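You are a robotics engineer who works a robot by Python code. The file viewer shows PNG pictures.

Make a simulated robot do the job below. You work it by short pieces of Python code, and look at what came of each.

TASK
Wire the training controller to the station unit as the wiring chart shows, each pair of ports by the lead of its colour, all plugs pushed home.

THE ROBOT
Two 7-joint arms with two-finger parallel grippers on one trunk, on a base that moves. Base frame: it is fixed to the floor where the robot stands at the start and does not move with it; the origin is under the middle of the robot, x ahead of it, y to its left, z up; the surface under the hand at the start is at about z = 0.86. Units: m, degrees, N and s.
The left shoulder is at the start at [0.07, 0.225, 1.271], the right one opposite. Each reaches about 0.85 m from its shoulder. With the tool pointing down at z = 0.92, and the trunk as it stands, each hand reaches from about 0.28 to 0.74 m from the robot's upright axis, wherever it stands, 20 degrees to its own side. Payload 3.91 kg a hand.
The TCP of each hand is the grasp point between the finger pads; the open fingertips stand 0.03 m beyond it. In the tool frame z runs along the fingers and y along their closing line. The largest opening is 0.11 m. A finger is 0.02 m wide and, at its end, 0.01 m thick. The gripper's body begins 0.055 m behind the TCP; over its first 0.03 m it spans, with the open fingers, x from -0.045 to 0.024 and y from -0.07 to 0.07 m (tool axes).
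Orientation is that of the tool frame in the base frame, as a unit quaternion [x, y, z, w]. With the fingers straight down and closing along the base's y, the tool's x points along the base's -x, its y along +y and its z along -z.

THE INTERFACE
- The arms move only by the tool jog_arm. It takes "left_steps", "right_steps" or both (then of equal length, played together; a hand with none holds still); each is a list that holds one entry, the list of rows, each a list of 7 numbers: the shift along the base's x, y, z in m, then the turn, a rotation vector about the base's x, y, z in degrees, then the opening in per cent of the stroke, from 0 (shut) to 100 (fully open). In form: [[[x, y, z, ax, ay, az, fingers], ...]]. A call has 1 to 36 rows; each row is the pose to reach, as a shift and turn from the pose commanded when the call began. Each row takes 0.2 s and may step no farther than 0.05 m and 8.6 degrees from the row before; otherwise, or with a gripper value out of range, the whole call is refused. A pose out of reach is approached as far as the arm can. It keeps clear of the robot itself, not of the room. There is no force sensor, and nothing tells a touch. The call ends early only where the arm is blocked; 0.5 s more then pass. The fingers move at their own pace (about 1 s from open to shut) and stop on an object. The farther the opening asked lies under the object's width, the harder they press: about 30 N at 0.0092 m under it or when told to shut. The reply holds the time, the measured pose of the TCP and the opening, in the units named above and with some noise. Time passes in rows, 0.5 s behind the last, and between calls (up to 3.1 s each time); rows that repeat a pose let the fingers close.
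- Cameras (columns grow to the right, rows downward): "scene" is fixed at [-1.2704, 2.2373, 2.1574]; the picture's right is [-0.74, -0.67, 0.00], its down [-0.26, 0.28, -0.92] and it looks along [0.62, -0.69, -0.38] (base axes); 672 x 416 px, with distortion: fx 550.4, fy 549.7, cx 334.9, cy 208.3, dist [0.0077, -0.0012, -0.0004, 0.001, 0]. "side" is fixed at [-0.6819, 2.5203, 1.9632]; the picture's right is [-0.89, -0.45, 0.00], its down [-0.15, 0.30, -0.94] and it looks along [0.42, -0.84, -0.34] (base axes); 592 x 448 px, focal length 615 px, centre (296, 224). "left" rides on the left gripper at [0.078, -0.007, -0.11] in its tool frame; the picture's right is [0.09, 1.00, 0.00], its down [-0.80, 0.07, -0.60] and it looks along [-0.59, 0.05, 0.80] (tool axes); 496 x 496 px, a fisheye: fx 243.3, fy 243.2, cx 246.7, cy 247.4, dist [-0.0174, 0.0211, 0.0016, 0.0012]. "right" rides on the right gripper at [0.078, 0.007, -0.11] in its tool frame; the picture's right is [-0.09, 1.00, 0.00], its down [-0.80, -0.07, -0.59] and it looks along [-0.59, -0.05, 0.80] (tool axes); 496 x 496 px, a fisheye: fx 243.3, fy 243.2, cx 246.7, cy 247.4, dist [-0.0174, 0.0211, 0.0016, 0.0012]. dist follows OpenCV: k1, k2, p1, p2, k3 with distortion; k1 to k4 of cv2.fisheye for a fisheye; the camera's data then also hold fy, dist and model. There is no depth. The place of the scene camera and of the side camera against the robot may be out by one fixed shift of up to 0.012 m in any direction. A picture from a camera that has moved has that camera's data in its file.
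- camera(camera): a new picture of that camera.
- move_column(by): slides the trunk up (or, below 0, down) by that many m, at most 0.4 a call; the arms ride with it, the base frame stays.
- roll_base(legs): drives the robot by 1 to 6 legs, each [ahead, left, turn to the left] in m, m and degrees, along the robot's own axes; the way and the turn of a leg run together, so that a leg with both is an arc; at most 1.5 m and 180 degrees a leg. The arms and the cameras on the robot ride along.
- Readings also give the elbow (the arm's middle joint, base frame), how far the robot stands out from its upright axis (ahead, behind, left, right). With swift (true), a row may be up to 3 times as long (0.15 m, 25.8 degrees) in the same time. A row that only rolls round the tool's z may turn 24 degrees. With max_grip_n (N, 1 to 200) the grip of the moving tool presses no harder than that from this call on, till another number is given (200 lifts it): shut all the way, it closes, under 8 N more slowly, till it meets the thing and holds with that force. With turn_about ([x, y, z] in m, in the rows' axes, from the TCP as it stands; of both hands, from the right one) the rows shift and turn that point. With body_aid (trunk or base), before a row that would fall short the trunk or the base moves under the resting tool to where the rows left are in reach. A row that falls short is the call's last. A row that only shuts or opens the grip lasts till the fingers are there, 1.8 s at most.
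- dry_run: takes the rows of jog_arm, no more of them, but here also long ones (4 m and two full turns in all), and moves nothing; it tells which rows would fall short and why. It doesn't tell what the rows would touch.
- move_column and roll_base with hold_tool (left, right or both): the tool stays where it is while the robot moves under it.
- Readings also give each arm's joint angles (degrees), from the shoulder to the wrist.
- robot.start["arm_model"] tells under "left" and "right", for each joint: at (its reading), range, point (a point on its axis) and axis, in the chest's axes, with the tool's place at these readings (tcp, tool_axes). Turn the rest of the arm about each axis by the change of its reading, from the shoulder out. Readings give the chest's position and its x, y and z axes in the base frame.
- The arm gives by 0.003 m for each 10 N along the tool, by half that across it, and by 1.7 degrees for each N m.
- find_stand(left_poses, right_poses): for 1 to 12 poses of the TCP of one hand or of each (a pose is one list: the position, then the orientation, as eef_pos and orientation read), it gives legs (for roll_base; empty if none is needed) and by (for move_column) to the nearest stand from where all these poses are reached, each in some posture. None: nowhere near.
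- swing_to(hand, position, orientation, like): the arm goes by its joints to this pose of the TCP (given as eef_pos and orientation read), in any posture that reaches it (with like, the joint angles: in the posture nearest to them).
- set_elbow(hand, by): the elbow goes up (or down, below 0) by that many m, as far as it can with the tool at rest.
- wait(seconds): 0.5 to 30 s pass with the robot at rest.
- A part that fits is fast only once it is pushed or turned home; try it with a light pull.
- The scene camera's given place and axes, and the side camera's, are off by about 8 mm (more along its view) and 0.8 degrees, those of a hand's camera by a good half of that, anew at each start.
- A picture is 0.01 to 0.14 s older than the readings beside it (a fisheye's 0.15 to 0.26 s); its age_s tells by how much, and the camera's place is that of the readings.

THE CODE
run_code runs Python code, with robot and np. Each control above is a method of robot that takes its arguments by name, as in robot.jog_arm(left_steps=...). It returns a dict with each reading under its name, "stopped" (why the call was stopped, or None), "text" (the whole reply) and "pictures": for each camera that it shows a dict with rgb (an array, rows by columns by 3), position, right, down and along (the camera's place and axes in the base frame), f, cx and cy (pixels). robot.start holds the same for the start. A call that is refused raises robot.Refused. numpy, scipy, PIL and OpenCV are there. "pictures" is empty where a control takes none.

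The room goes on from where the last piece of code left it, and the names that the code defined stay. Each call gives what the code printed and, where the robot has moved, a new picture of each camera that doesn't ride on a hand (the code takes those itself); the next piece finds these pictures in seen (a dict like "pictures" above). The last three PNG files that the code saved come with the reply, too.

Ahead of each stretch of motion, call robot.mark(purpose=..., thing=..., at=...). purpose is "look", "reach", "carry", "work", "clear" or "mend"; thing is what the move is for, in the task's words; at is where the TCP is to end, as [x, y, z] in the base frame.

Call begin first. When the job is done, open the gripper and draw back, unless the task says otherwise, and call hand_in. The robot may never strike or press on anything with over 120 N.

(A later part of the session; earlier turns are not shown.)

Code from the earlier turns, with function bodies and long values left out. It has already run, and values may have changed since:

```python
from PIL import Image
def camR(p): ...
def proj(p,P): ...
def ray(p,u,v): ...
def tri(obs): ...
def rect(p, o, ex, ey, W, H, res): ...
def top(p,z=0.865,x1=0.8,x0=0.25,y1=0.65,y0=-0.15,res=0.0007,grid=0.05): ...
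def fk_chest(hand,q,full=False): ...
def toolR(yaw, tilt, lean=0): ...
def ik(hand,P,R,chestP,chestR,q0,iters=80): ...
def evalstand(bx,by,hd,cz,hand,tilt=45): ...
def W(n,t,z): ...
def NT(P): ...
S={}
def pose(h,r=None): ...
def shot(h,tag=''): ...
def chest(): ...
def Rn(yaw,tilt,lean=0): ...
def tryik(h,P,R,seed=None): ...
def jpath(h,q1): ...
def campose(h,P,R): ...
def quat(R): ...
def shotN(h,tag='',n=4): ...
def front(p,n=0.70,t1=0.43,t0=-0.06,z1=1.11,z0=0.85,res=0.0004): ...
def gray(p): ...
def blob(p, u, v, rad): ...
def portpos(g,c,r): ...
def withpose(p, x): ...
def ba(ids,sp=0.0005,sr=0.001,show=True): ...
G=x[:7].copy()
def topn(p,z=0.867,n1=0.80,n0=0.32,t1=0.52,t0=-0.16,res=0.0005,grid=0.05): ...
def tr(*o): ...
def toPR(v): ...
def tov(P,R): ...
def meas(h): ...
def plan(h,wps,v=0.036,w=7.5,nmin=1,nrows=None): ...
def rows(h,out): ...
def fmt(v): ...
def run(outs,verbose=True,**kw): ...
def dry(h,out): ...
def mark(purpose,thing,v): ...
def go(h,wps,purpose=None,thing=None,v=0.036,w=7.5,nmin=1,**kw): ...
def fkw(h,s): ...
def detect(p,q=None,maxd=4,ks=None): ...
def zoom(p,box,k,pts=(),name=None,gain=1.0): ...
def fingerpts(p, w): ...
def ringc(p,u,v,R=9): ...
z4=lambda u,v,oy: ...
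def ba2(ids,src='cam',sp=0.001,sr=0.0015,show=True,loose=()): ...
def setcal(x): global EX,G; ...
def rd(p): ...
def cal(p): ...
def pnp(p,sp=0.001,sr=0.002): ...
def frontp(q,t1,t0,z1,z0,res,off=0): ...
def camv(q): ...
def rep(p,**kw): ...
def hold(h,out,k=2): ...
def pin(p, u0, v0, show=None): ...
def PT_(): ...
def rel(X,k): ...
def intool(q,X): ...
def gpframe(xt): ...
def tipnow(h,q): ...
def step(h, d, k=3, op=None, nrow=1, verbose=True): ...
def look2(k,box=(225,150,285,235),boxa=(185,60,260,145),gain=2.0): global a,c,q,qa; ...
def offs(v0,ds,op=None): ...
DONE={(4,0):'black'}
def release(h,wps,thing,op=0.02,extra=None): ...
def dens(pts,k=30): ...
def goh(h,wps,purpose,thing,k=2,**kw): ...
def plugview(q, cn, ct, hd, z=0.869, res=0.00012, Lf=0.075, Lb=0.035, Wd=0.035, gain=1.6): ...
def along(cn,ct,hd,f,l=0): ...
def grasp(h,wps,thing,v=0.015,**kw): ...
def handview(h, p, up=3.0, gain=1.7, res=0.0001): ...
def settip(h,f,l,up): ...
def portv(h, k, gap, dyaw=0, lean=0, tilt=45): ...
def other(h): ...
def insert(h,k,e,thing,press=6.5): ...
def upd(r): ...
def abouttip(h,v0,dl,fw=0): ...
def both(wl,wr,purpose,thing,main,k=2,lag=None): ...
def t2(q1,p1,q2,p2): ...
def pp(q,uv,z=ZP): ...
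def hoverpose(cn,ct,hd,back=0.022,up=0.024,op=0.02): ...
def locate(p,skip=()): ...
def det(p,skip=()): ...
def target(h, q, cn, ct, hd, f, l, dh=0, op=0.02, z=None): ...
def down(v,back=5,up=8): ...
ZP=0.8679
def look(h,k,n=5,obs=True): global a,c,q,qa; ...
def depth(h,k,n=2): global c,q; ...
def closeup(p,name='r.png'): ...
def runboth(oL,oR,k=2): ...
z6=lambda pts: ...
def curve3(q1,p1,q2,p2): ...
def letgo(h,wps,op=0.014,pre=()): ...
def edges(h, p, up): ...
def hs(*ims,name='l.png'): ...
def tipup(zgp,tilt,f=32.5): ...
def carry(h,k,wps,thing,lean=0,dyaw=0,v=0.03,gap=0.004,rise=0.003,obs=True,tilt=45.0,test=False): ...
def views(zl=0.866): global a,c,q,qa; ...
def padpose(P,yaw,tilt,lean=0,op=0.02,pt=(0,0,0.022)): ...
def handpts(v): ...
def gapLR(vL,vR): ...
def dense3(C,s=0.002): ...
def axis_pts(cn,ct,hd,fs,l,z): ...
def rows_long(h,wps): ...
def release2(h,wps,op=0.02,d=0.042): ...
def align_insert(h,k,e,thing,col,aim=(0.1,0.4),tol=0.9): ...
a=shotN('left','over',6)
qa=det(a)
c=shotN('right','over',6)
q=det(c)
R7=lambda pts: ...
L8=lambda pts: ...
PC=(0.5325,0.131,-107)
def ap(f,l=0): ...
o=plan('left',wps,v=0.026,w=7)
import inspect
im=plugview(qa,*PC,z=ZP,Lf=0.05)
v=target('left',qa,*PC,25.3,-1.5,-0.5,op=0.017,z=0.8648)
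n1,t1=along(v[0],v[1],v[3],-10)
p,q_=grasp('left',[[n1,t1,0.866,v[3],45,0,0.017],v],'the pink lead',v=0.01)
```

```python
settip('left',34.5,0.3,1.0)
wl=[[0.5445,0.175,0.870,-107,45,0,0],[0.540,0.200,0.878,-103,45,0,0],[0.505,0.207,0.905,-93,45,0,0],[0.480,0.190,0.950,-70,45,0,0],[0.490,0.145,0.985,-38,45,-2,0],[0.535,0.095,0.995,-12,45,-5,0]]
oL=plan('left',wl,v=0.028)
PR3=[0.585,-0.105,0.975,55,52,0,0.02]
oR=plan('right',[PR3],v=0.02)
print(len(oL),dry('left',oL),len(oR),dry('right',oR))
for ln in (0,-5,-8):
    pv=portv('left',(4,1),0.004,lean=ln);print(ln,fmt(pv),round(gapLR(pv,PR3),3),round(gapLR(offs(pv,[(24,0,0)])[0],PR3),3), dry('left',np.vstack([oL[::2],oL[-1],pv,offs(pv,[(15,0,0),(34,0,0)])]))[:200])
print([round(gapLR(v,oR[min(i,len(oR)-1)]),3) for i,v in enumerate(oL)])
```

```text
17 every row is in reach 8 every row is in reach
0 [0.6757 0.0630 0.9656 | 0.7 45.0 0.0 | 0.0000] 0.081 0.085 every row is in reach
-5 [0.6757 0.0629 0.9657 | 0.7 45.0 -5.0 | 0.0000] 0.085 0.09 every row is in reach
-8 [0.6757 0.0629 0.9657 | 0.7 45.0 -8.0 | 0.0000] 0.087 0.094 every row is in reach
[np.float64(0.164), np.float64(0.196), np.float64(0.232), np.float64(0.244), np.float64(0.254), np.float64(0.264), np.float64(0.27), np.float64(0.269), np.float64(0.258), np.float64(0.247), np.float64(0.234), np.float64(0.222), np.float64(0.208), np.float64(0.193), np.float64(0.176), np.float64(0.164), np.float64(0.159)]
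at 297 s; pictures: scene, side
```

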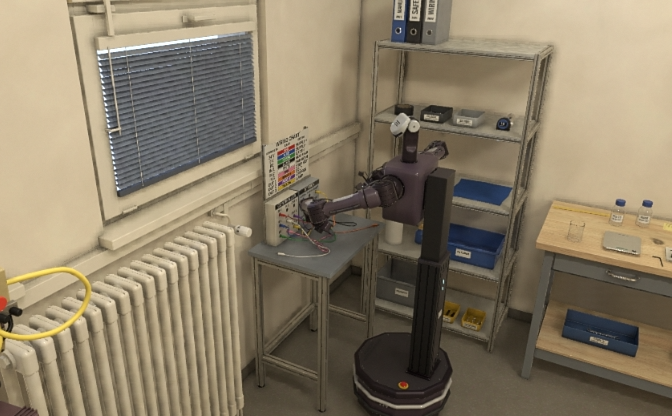

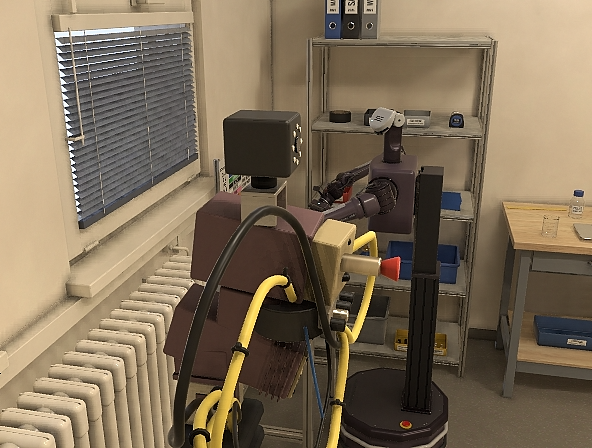

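```python
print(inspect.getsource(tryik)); print(NT(np.array(S['right_elbow'])), np.round(S['right_joint angles']))
print(robot.dry_run(right_steps=rows('right',oR)).keys())
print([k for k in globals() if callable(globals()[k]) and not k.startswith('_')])
```

```text
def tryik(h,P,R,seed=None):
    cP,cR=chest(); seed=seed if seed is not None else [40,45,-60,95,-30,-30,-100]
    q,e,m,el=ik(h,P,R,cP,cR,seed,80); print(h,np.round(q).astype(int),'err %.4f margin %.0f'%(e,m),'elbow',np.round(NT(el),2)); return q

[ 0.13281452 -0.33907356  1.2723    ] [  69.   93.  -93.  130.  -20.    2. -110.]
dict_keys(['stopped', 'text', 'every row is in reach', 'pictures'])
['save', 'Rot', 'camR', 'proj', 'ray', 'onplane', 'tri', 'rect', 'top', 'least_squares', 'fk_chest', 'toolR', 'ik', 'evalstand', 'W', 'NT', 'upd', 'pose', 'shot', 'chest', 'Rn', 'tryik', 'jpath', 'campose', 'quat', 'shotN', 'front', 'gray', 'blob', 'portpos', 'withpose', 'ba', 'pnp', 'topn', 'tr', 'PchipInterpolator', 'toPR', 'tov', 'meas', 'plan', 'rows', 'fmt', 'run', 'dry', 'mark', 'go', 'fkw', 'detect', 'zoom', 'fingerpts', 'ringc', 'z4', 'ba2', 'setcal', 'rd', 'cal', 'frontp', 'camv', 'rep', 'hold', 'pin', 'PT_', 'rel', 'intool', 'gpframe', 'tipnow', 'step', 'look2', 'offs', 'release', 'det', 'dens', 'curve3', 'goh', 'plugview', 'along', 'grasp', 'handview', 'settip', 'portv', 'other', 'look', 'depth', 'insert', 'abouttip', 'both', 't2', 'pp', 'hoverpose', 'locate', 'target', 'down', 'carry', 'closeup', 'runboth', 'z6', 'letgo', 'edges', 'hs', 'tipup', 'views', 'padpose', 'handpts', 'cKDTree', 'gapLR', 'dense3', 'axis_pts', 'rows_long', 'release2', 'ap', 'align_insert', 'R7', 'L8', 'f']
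at 297 s; pictures: scene, side
```

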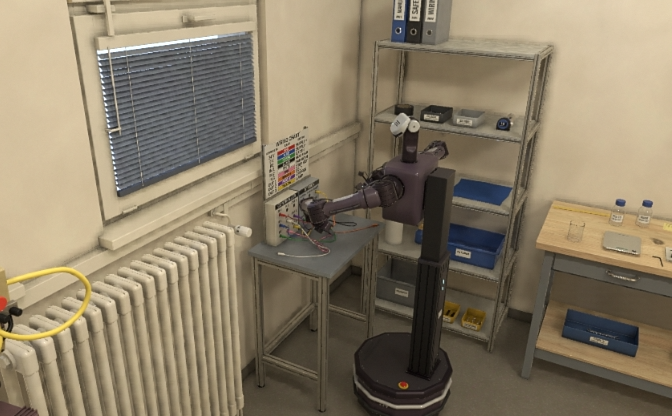

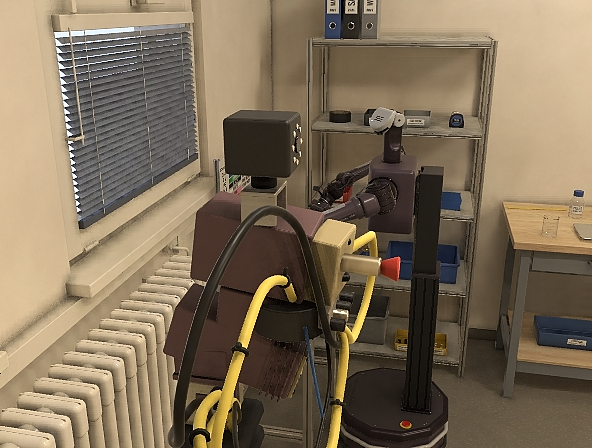

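```python
mark('carry','the pink lead',oL[-1]); runboth(oL,oR); views(); print(NT(np.array(S['right_elbow'])))
Image.fromarray(handview('left',a,1.0)).save('p.png')
```

```text
left 19 rows cmd [0.5350 0.0950 0.9950 | -12.0 45.0 -5.0 | 0.0000] meas [0.5359 0.0942 0.9967 | -12.4 44.7 -4.8 | 0.0103] q [77, 9, -86, 107, -84, -56, -9]
right 19 rows cmd [0.5850 -0.1050 0.9750 | 55.0 52.0 0.0 | 0.0200] meas [0.5853 -0.1044 0.9736 | 54.9 52.1 0.3 | 0.0195] q [78, 85, -97, 104, -28, 24, -119]
left 3 ports rms 0.05 pnp [0.5351 0.0938 0.9962 | -12.4 44.7 -4.9 | 0.0000]
right 1 ports rms 0.01 pnp [0.5870 -0.1051 0.9742 | 54.9 52.1 0.3 | 0.0000]
[ 0.17633502 -0.33471273  1.2547    ]
at 302 s; pictures: scene, side, l.png, r.png, p.png
```

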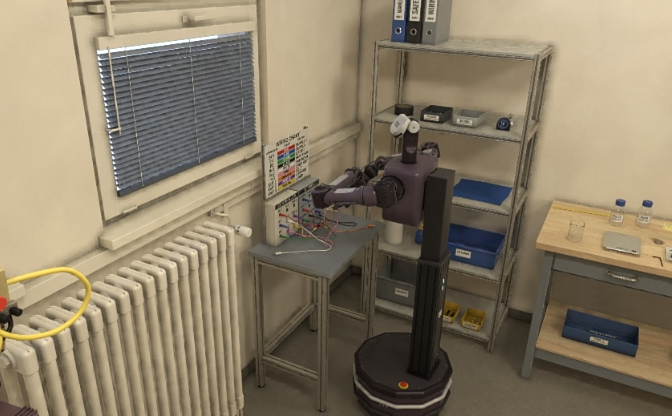

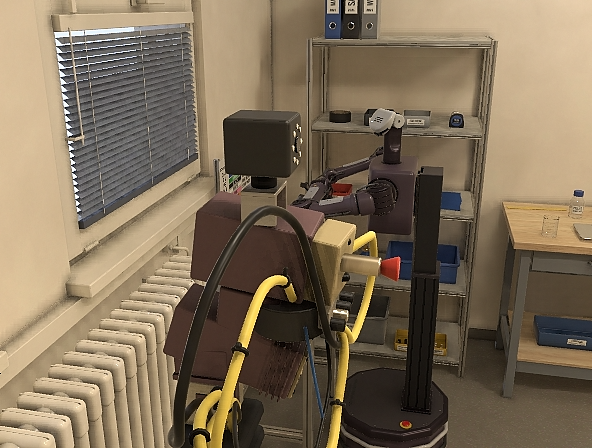

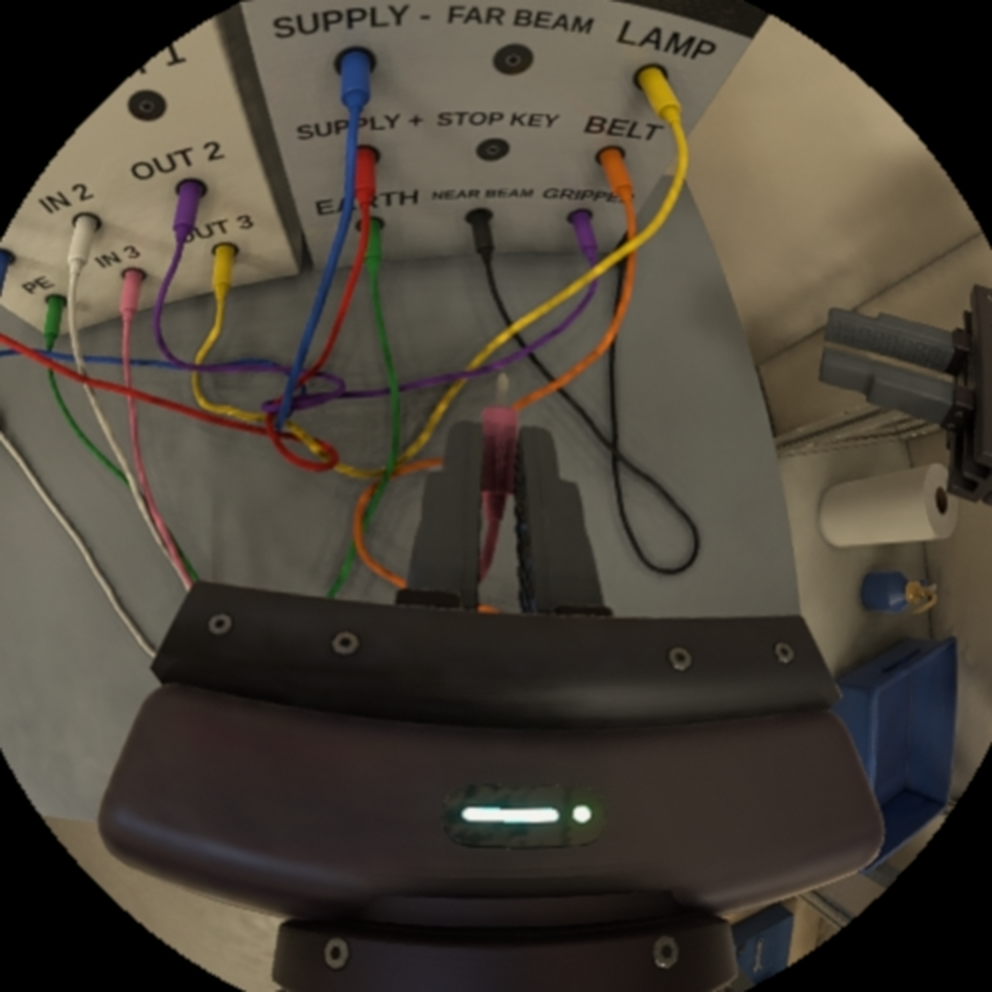

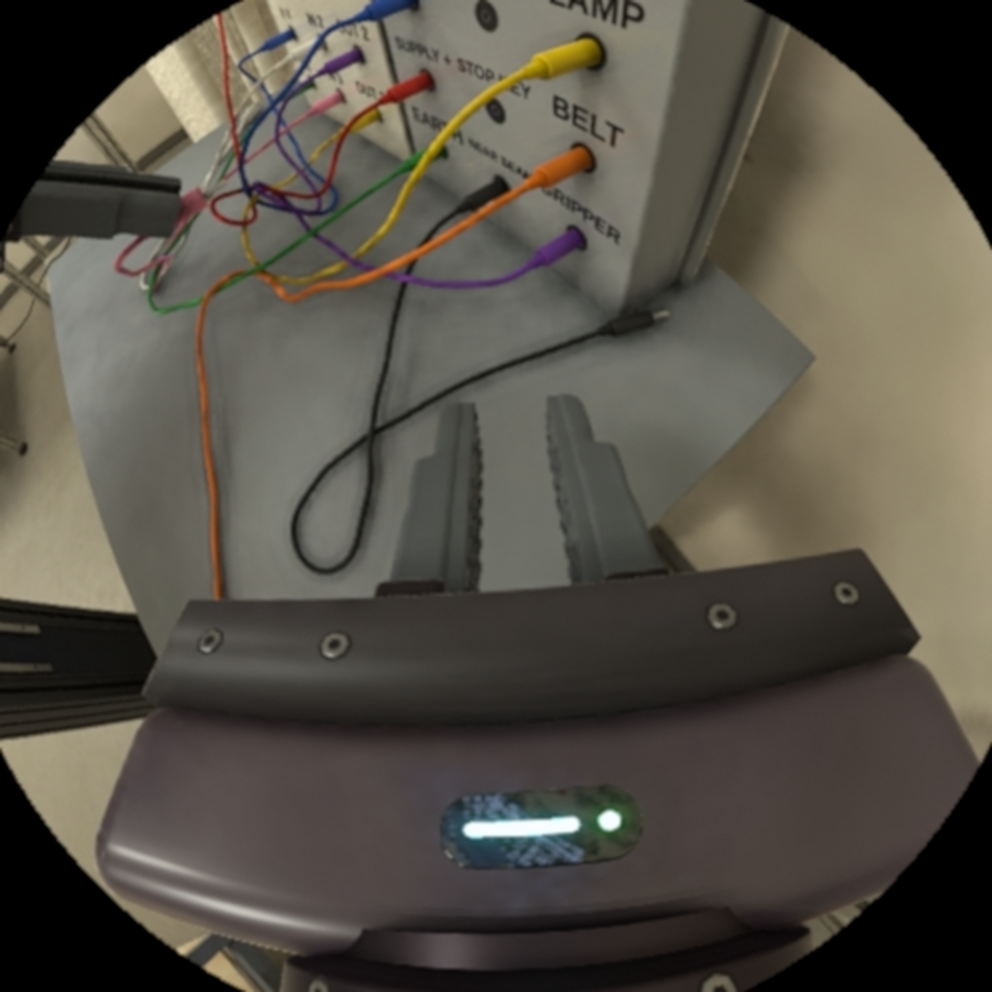

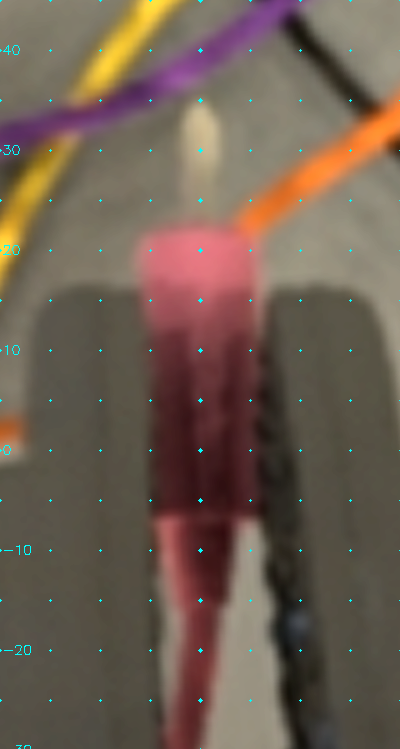

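```python
settip('left',34.4,0.15,1.0)
sc=shotN('scene','sc',8) if False else None
ps=[robot.camera(camera='scene')['pictures']['scene'] for _ in range(8)]
sc=dict(ps[0]);sc['rgb']=np.mean([p_['rgb'] for p_ in ps],0).astype(np.uint8)
zoom(sc,(255,185,385,275),8,name='p.png',gain=1.3)
zoom(c,(40,0,200,170),6,name='r.png',gain=1.5)
zoom(a,(0,100,220,340),4,name='l.png',gain=1.5)
```

```text
at 302 s; pictures: p.png, r.png, l.png
```

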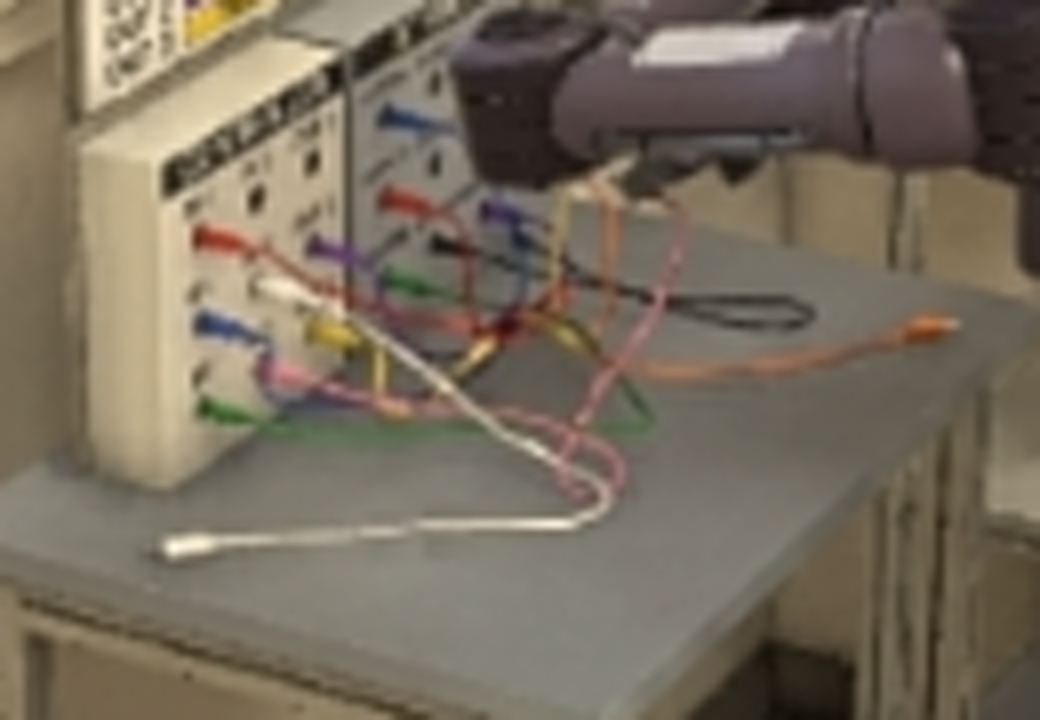

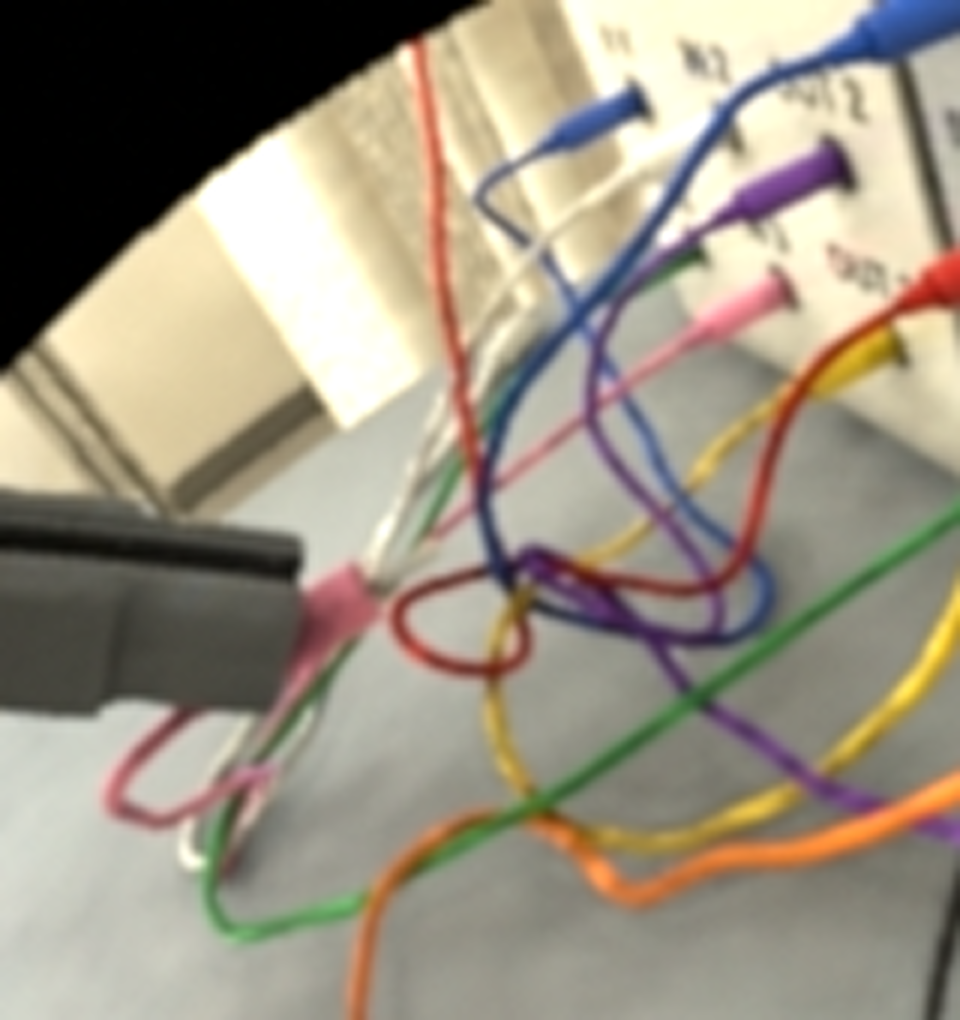

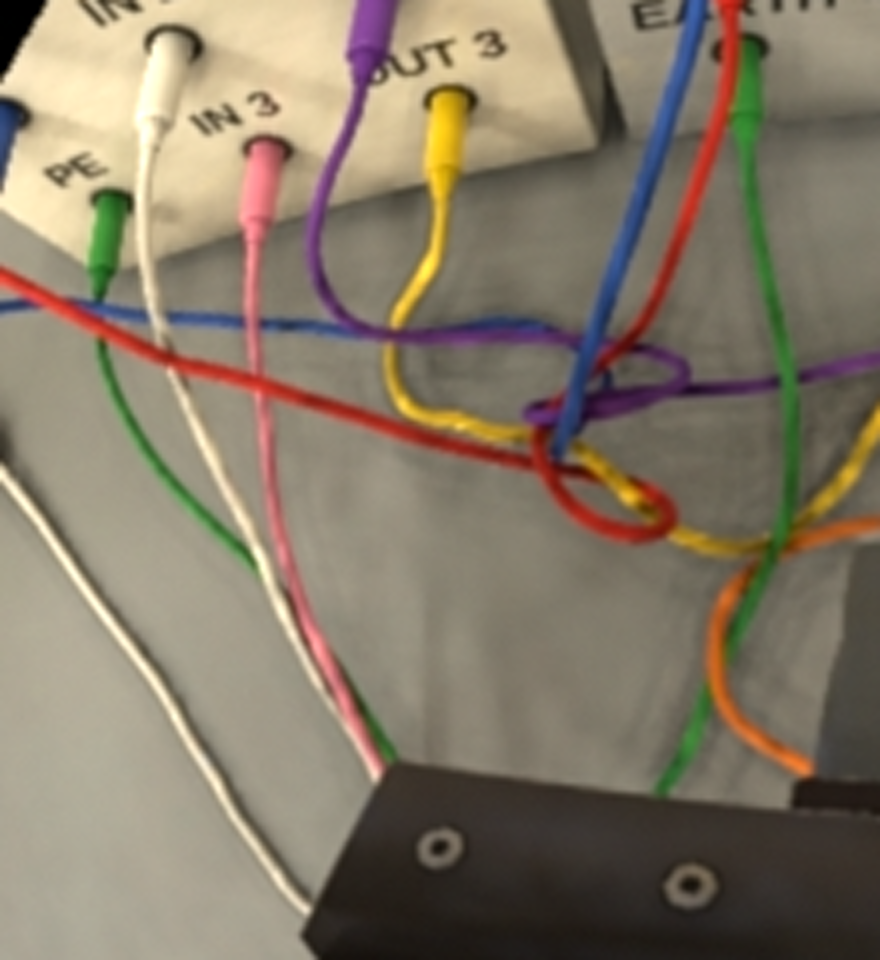

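```python
Y=curve3(qa,[(675,115),(684,150),(680,190),(655,232),(600,270),(520,322),(470,370),(430,440),(400,465)],q,[(535,67),(505,82),(480,100),(440,140),(410,190),(390,225),(360,255),(320,275),(285,280)])
```

```text
[ 0.6836 -0.0057  1.0279] 0.2
[ 0.6631 -0.0046  1.0237] 0.2
[ 0.6462 -0.0012  1.0137] 0.2
[0.6343 0.0068 0.9956] 0.3
[0.6298 0.0252 0.9685] 0.2
[0.6239 0.057  0.9275] 0.3
[0.6096 0.0825 0.9   ] 0.3
[0.5739 0.1087 0.8921] 0.2
[0.5665 0.127  0.8811] 2.0
at 302 s; pictures: none, as the robot has not moved
```

```python
print(np.round(robot.start['arm_model']['left']['range'],0).tolist())
e=carry('left',(4,1),[[0.605,0.070,0.984,-3,45,-3,0]],'the pink lead',lean=-2,v=0.025)
```

```text
[[-66.0, 170.0], [-23.0, 147.0], [-147.0, 147.0], [2.0, 144.0], [-84.0, 84.0], [-115.0, 115.0], [-172.0, 172.0]]
8 every row is in reach
left 10 rows cmd [0.6758 0.0631 0.9656 | 0.7 45.0 -2.0 | 0.0000] meas [0.6760 0.0625 0.9662 | 0.5 44.7 -1.9 | 0.0103] q [86, -7, -99, 67, -64, -43, -21]
tip [-3.78 -1.91  0.52] [0.6760 0.0614 0.9663 | 0.5 44.7 -2.0 | 0.0000] 1 ports rms 0.00
obs box 204 10 0 ports rms 0.00 1 mm up = px [-0.7 -7.1]
at 304 s; pictures: scene, side, r.png, l.png
```

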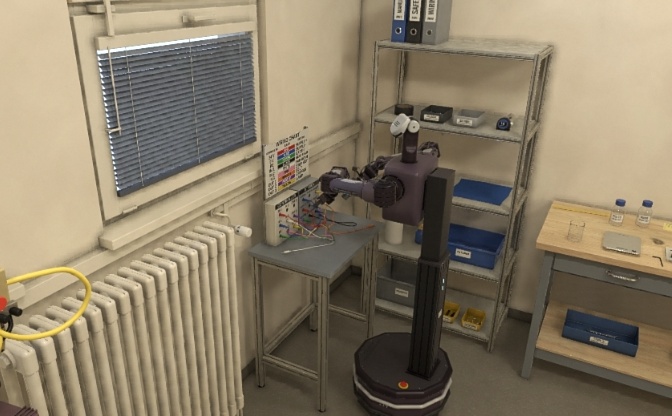

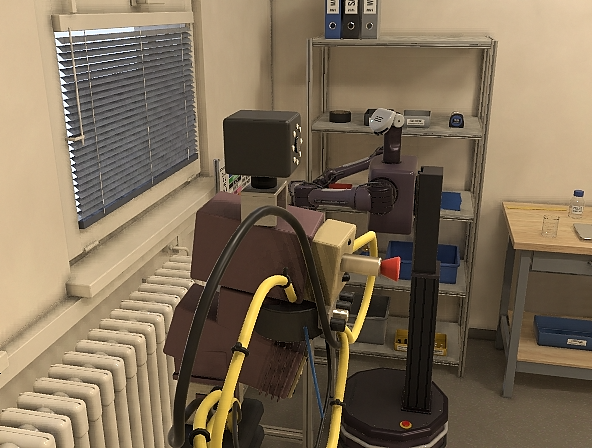

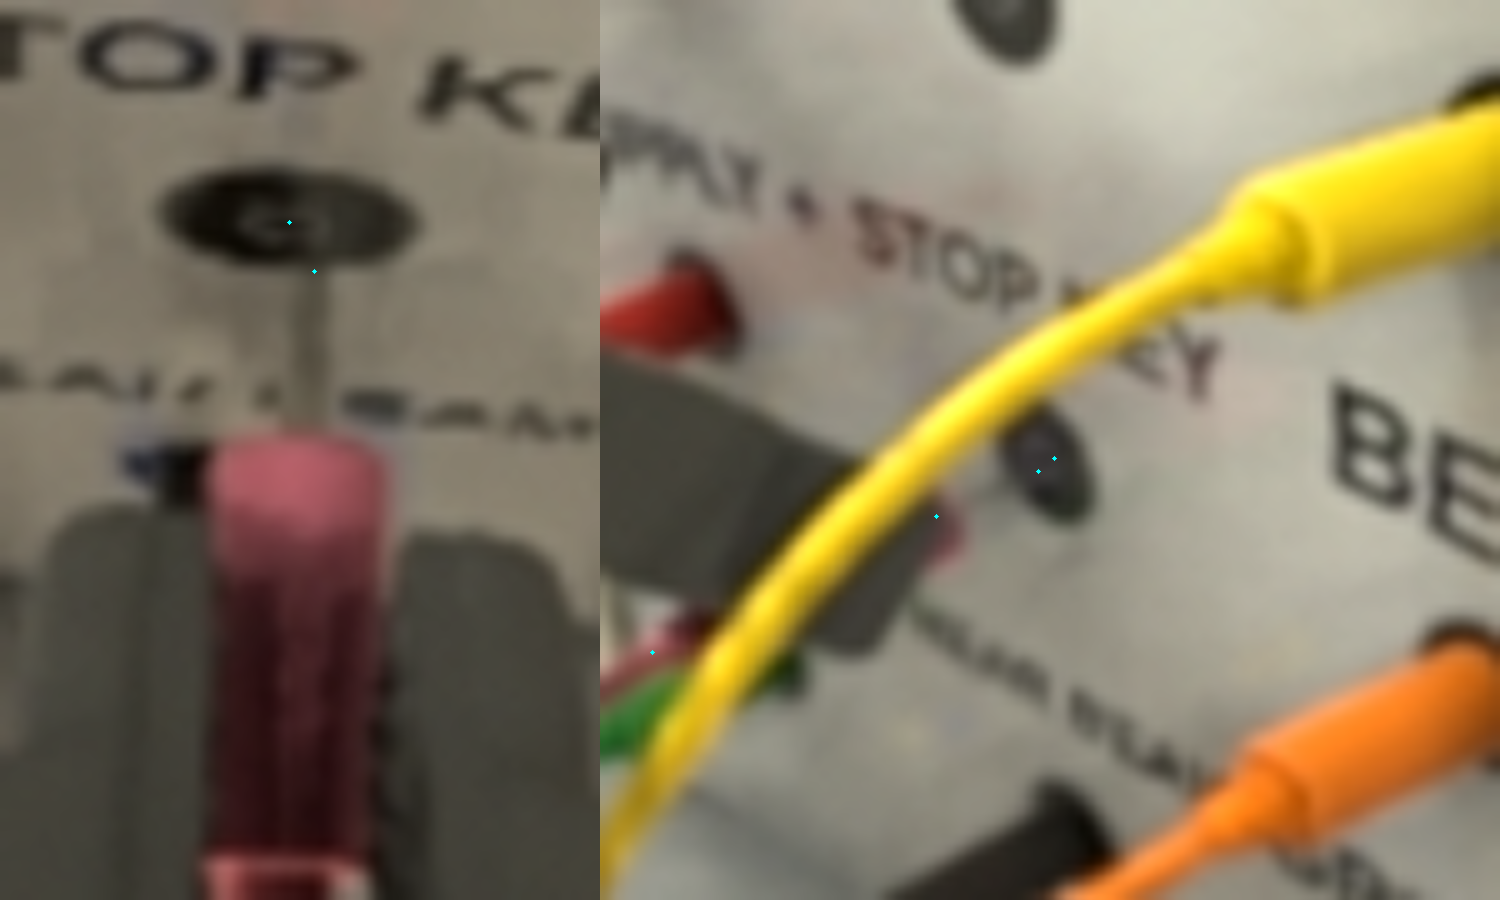

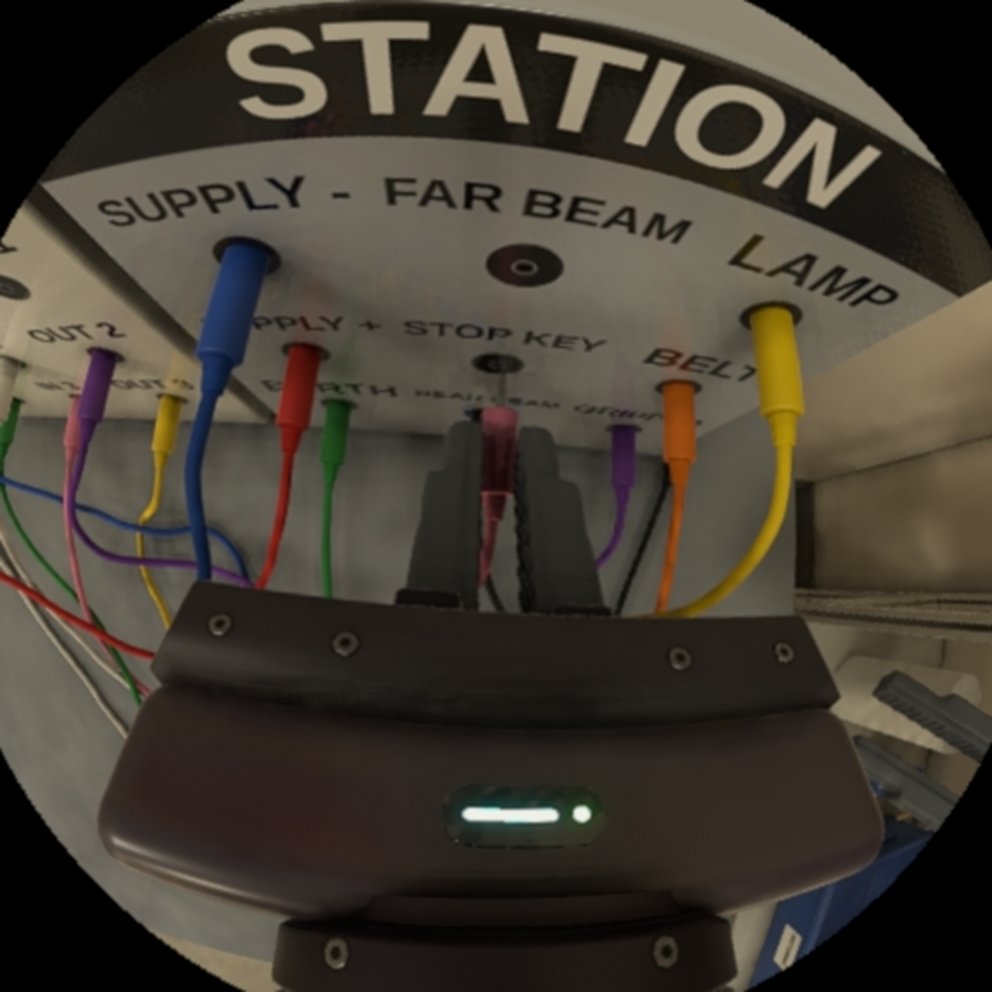

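```python
ok=align_insert('left',(4,1),e,'the pink lead','pink');print(ok); views()
```

```text
left 3 rows cmd [0.6772 0.0651 0.9655 | 0.7 45.0 -2.0 | 0.0000] meas [0.6764 0.0631 0.9661 | 0.5 44.7 -1.9 | 0.0103] q [86, -7, -99, 67, -64, -43, -21]
tip [-3.09  0.67  0.38] [0.6767 0.0639 0.9662 | 0.5 44.7 -1.9 | 0.0000] 1 ports rms 0.00
left 5 rows cmd [0.6872 0.0649 0.9655 | 0.7 45.0 -2.0 | 0.0000] meas [0.6858 0.0627 0.9660 | 0.2 44.6 -1.9 | 0.0103] q [86, -7, -100, 65, -62, -42, -23]
  tip [ 5.47 -0.09 -0.25] 1 ports rms 0.00 tilt 44.6
left 5 rows cmd [0.7011 0.0650 0.9655 | 0.7 45.0 -2.0 | 0.0000] meas [0.6922 0.0634 0.9652 | 0.4 43.8 -1.5 | 0.0103] q [86, -9, -100, 61, -61, -40, -25]
  tip [14.13 -0.19 -0.33] 1 ports rms 0.00 tilt 43.9
left 3 rows cmd [0.6925 0.0649 0.9655 | 0.7 45.0 -2.0 | 0.0000] meas [0.6928 0.0640 0.9659 | 0.5 44.7 -1.9 | 0.0103] q [86, -8, -100, 64, -61, -41, -24]
  tip [13.74 -0.08  0.58] 1 ports rms 0.00 tilt 44.7
CAME OUT
False
left 1 ports rms 0.00 pnp [0.6935 0.0634 0.9664 | 0.5 44.7 -1.9 | 0.0000]
right 0 ports rms 0.00 pnp [0.5852 -0.1048 0.9747 | 54.7 52.1 0.2 | 0.0000]
at 308 s; pictures: scene, side, l.png, r.png
```

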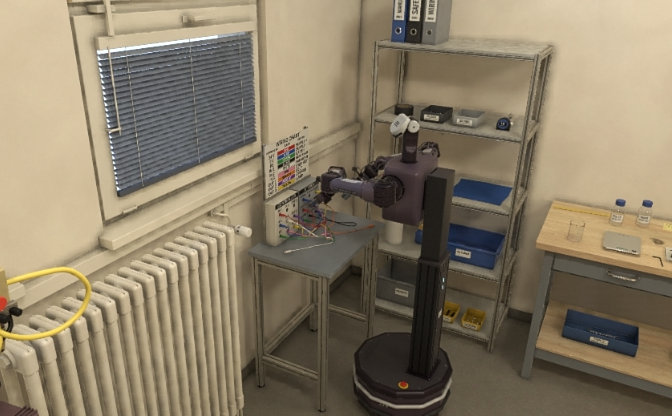

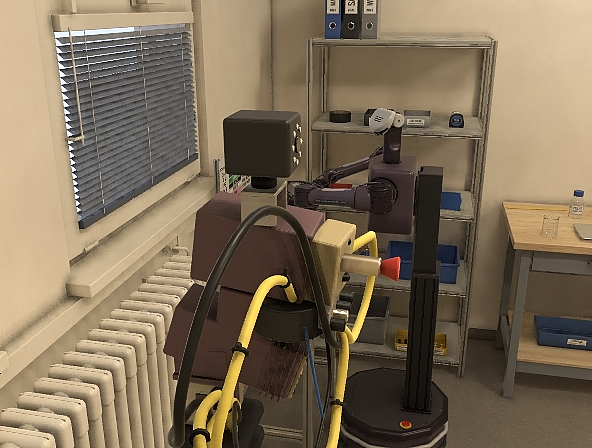

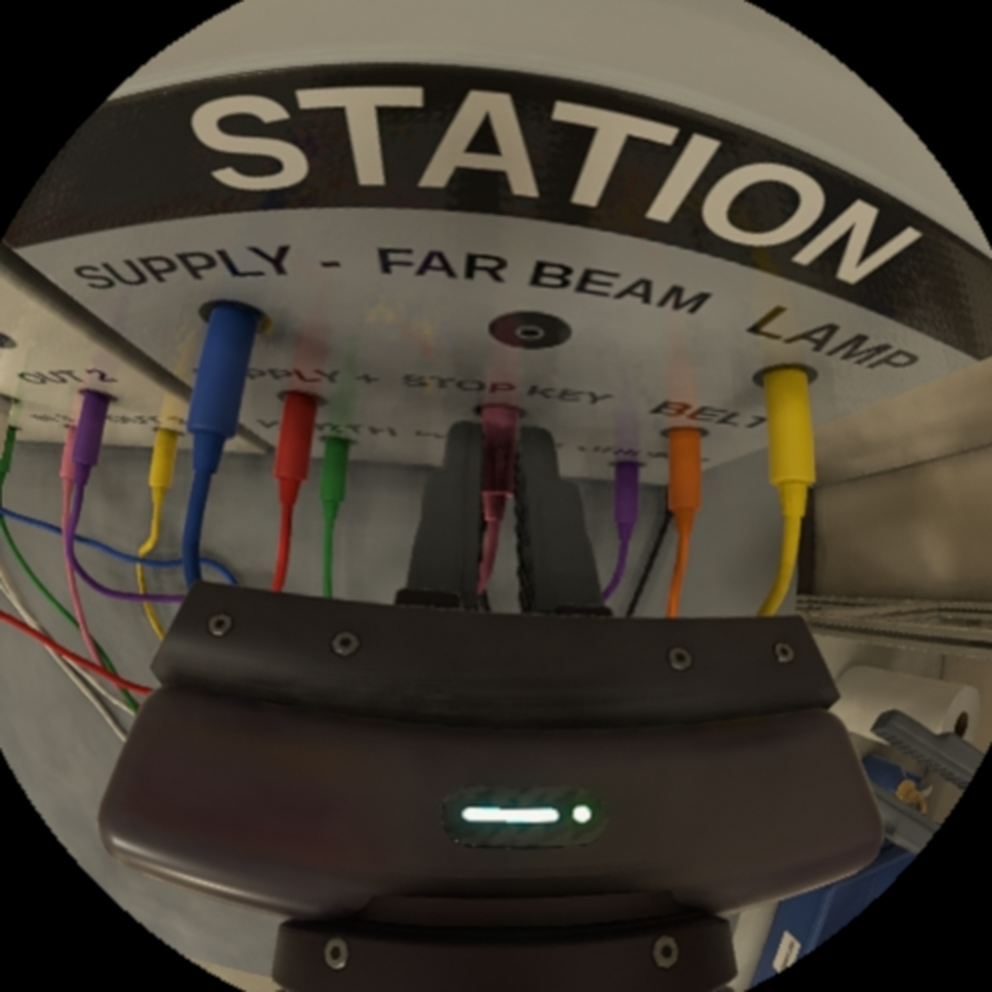

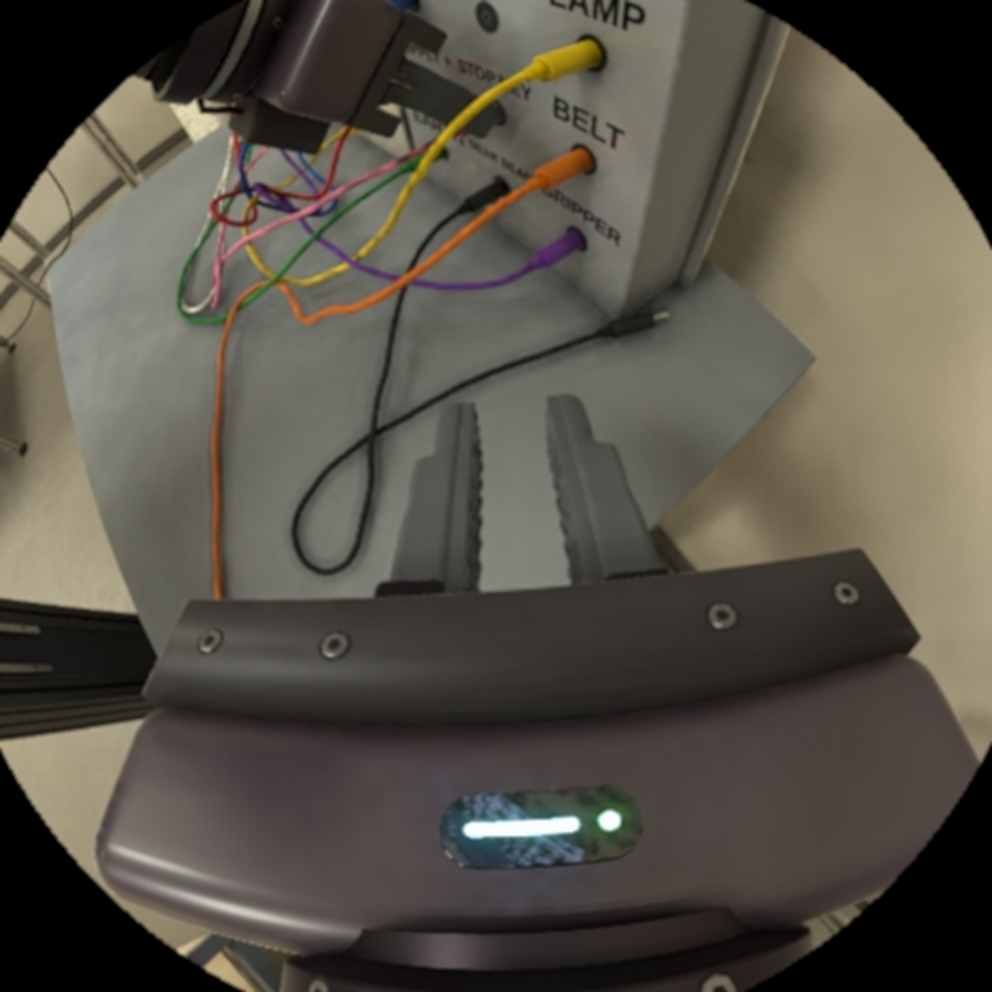

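```python
for i in range(3): depth('left',(4,1),6)
zoom(c,(220,180,280,260),12,proj(q,[portpos(G,4,1),tipnow('left',q)]),name='l.png',gain=2.2)
cr=shotN('right','obs',10);zoom(cr,(200,20,290,100),12,name='r.png',gain=1.7)
```

```text
  tip [13.74 -0.08  0.58] 1 ports rms 0.00 tilt 44.7
  tip [13.74 -0.09  0.58] 1 ports rms 0.00 tilt 44.7
  tip [13.73 -0.08  0.57] 1 ports rms 0.00 tilt 44.7
at 308 s; pictures: l.png, r.png
```

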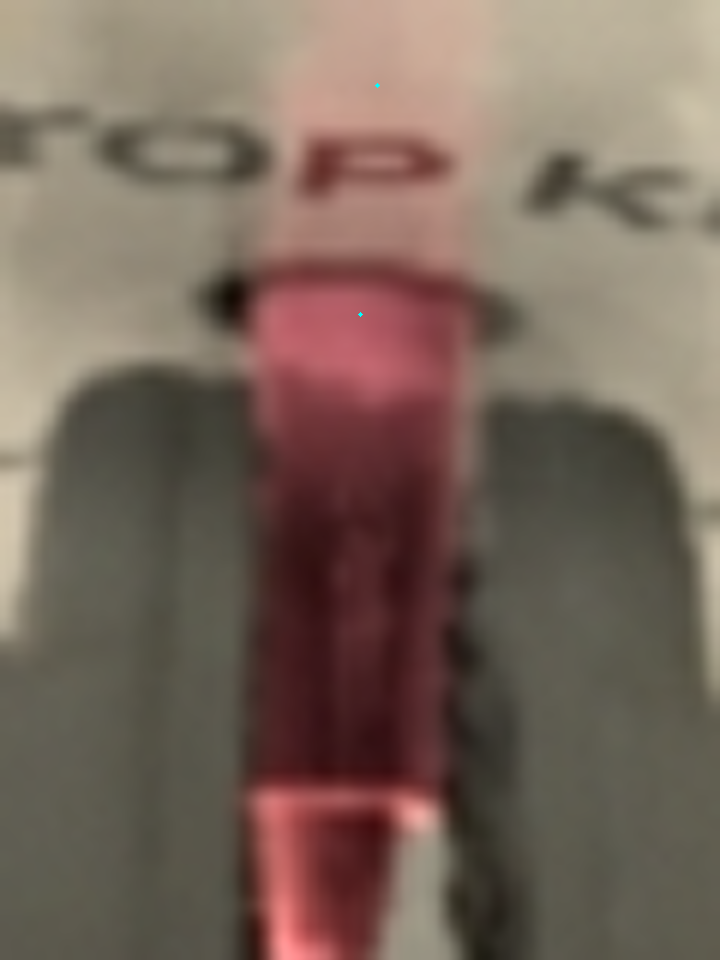

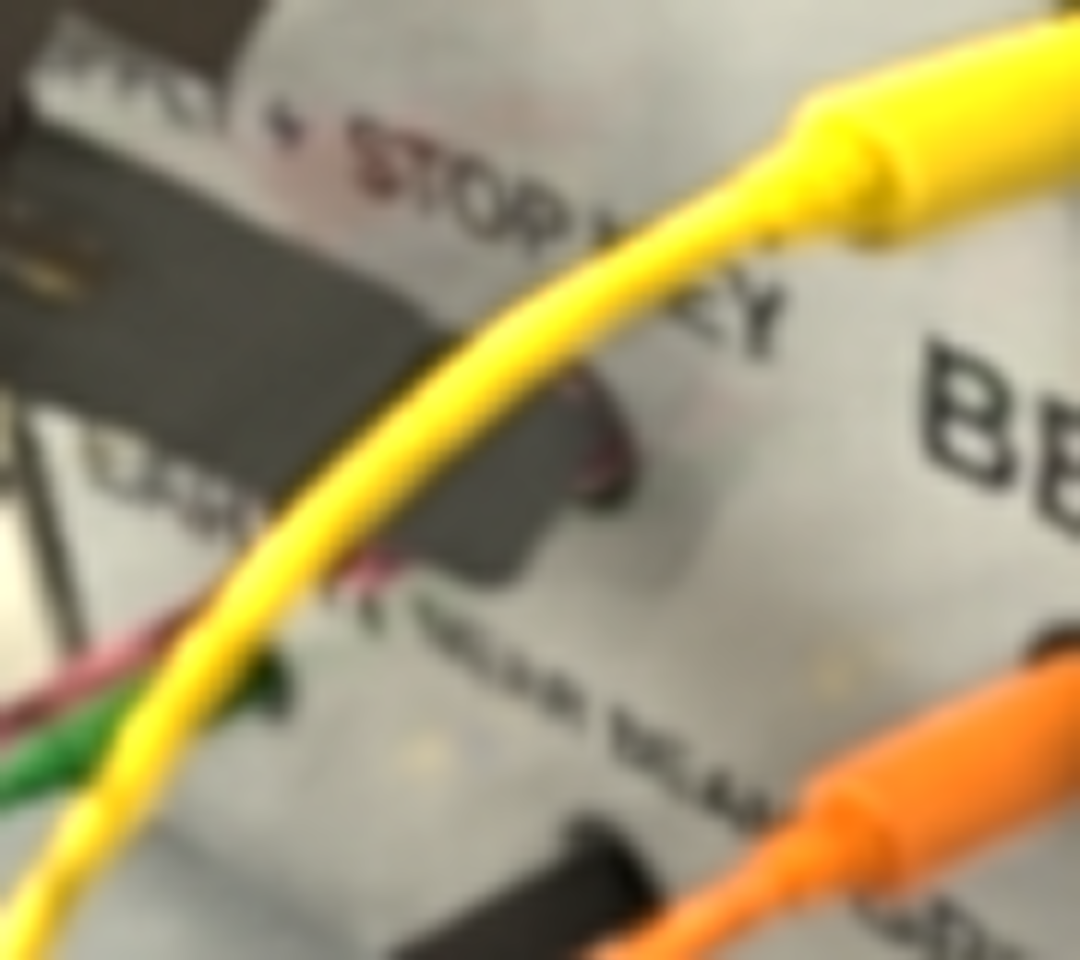

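```python
ims=[]
for k in [(3,1),(4,1),(5,1)]:
    pn=NT(portpos(G,*k)); ims.append(plugview(q,pn[0],pn[1],np.degrees(G[6]),z=pn[2],res=0.00008,Lf=0.008,Lb=0.05,Wd=0.015,gain=2.0))
hs(*ims,name='p.png')
```

```text
at 308 s; pictures: p.png
```

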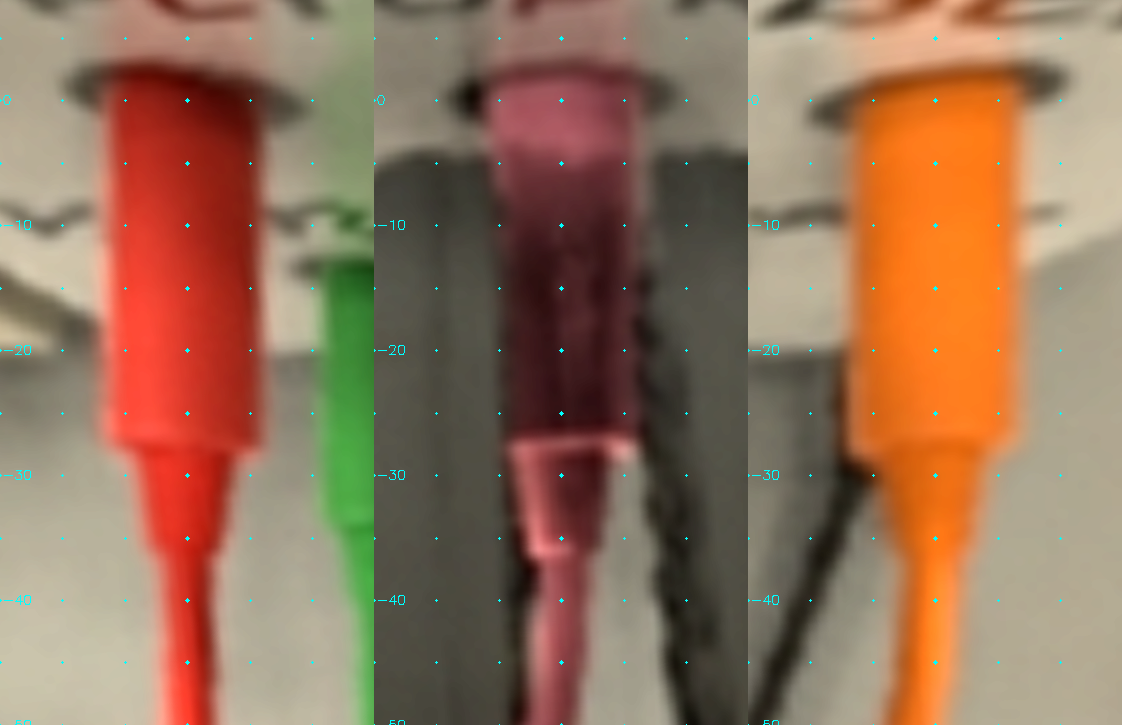

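```python
DONE[(4,1)]='pink'
def scn(n=8,cam='scene'):
    ps=[robot.camera(camera=cam)['pictures'][cam] for _ in range(n)]
    sc=dict(ps[0]);sc['rgb']=np.mean([p_['rgb'] for p_ in ps],0).astype(np.uint8);return sc
sc=scn(12)
zoom(sc,(255,185,385,275),8,name='p.png',gain=1.3)
zoom(cr,(70,50,210,190),7,name='r.png',gain=1.5)
```

```text
at 308 s; pictures: p.png, r.png
```

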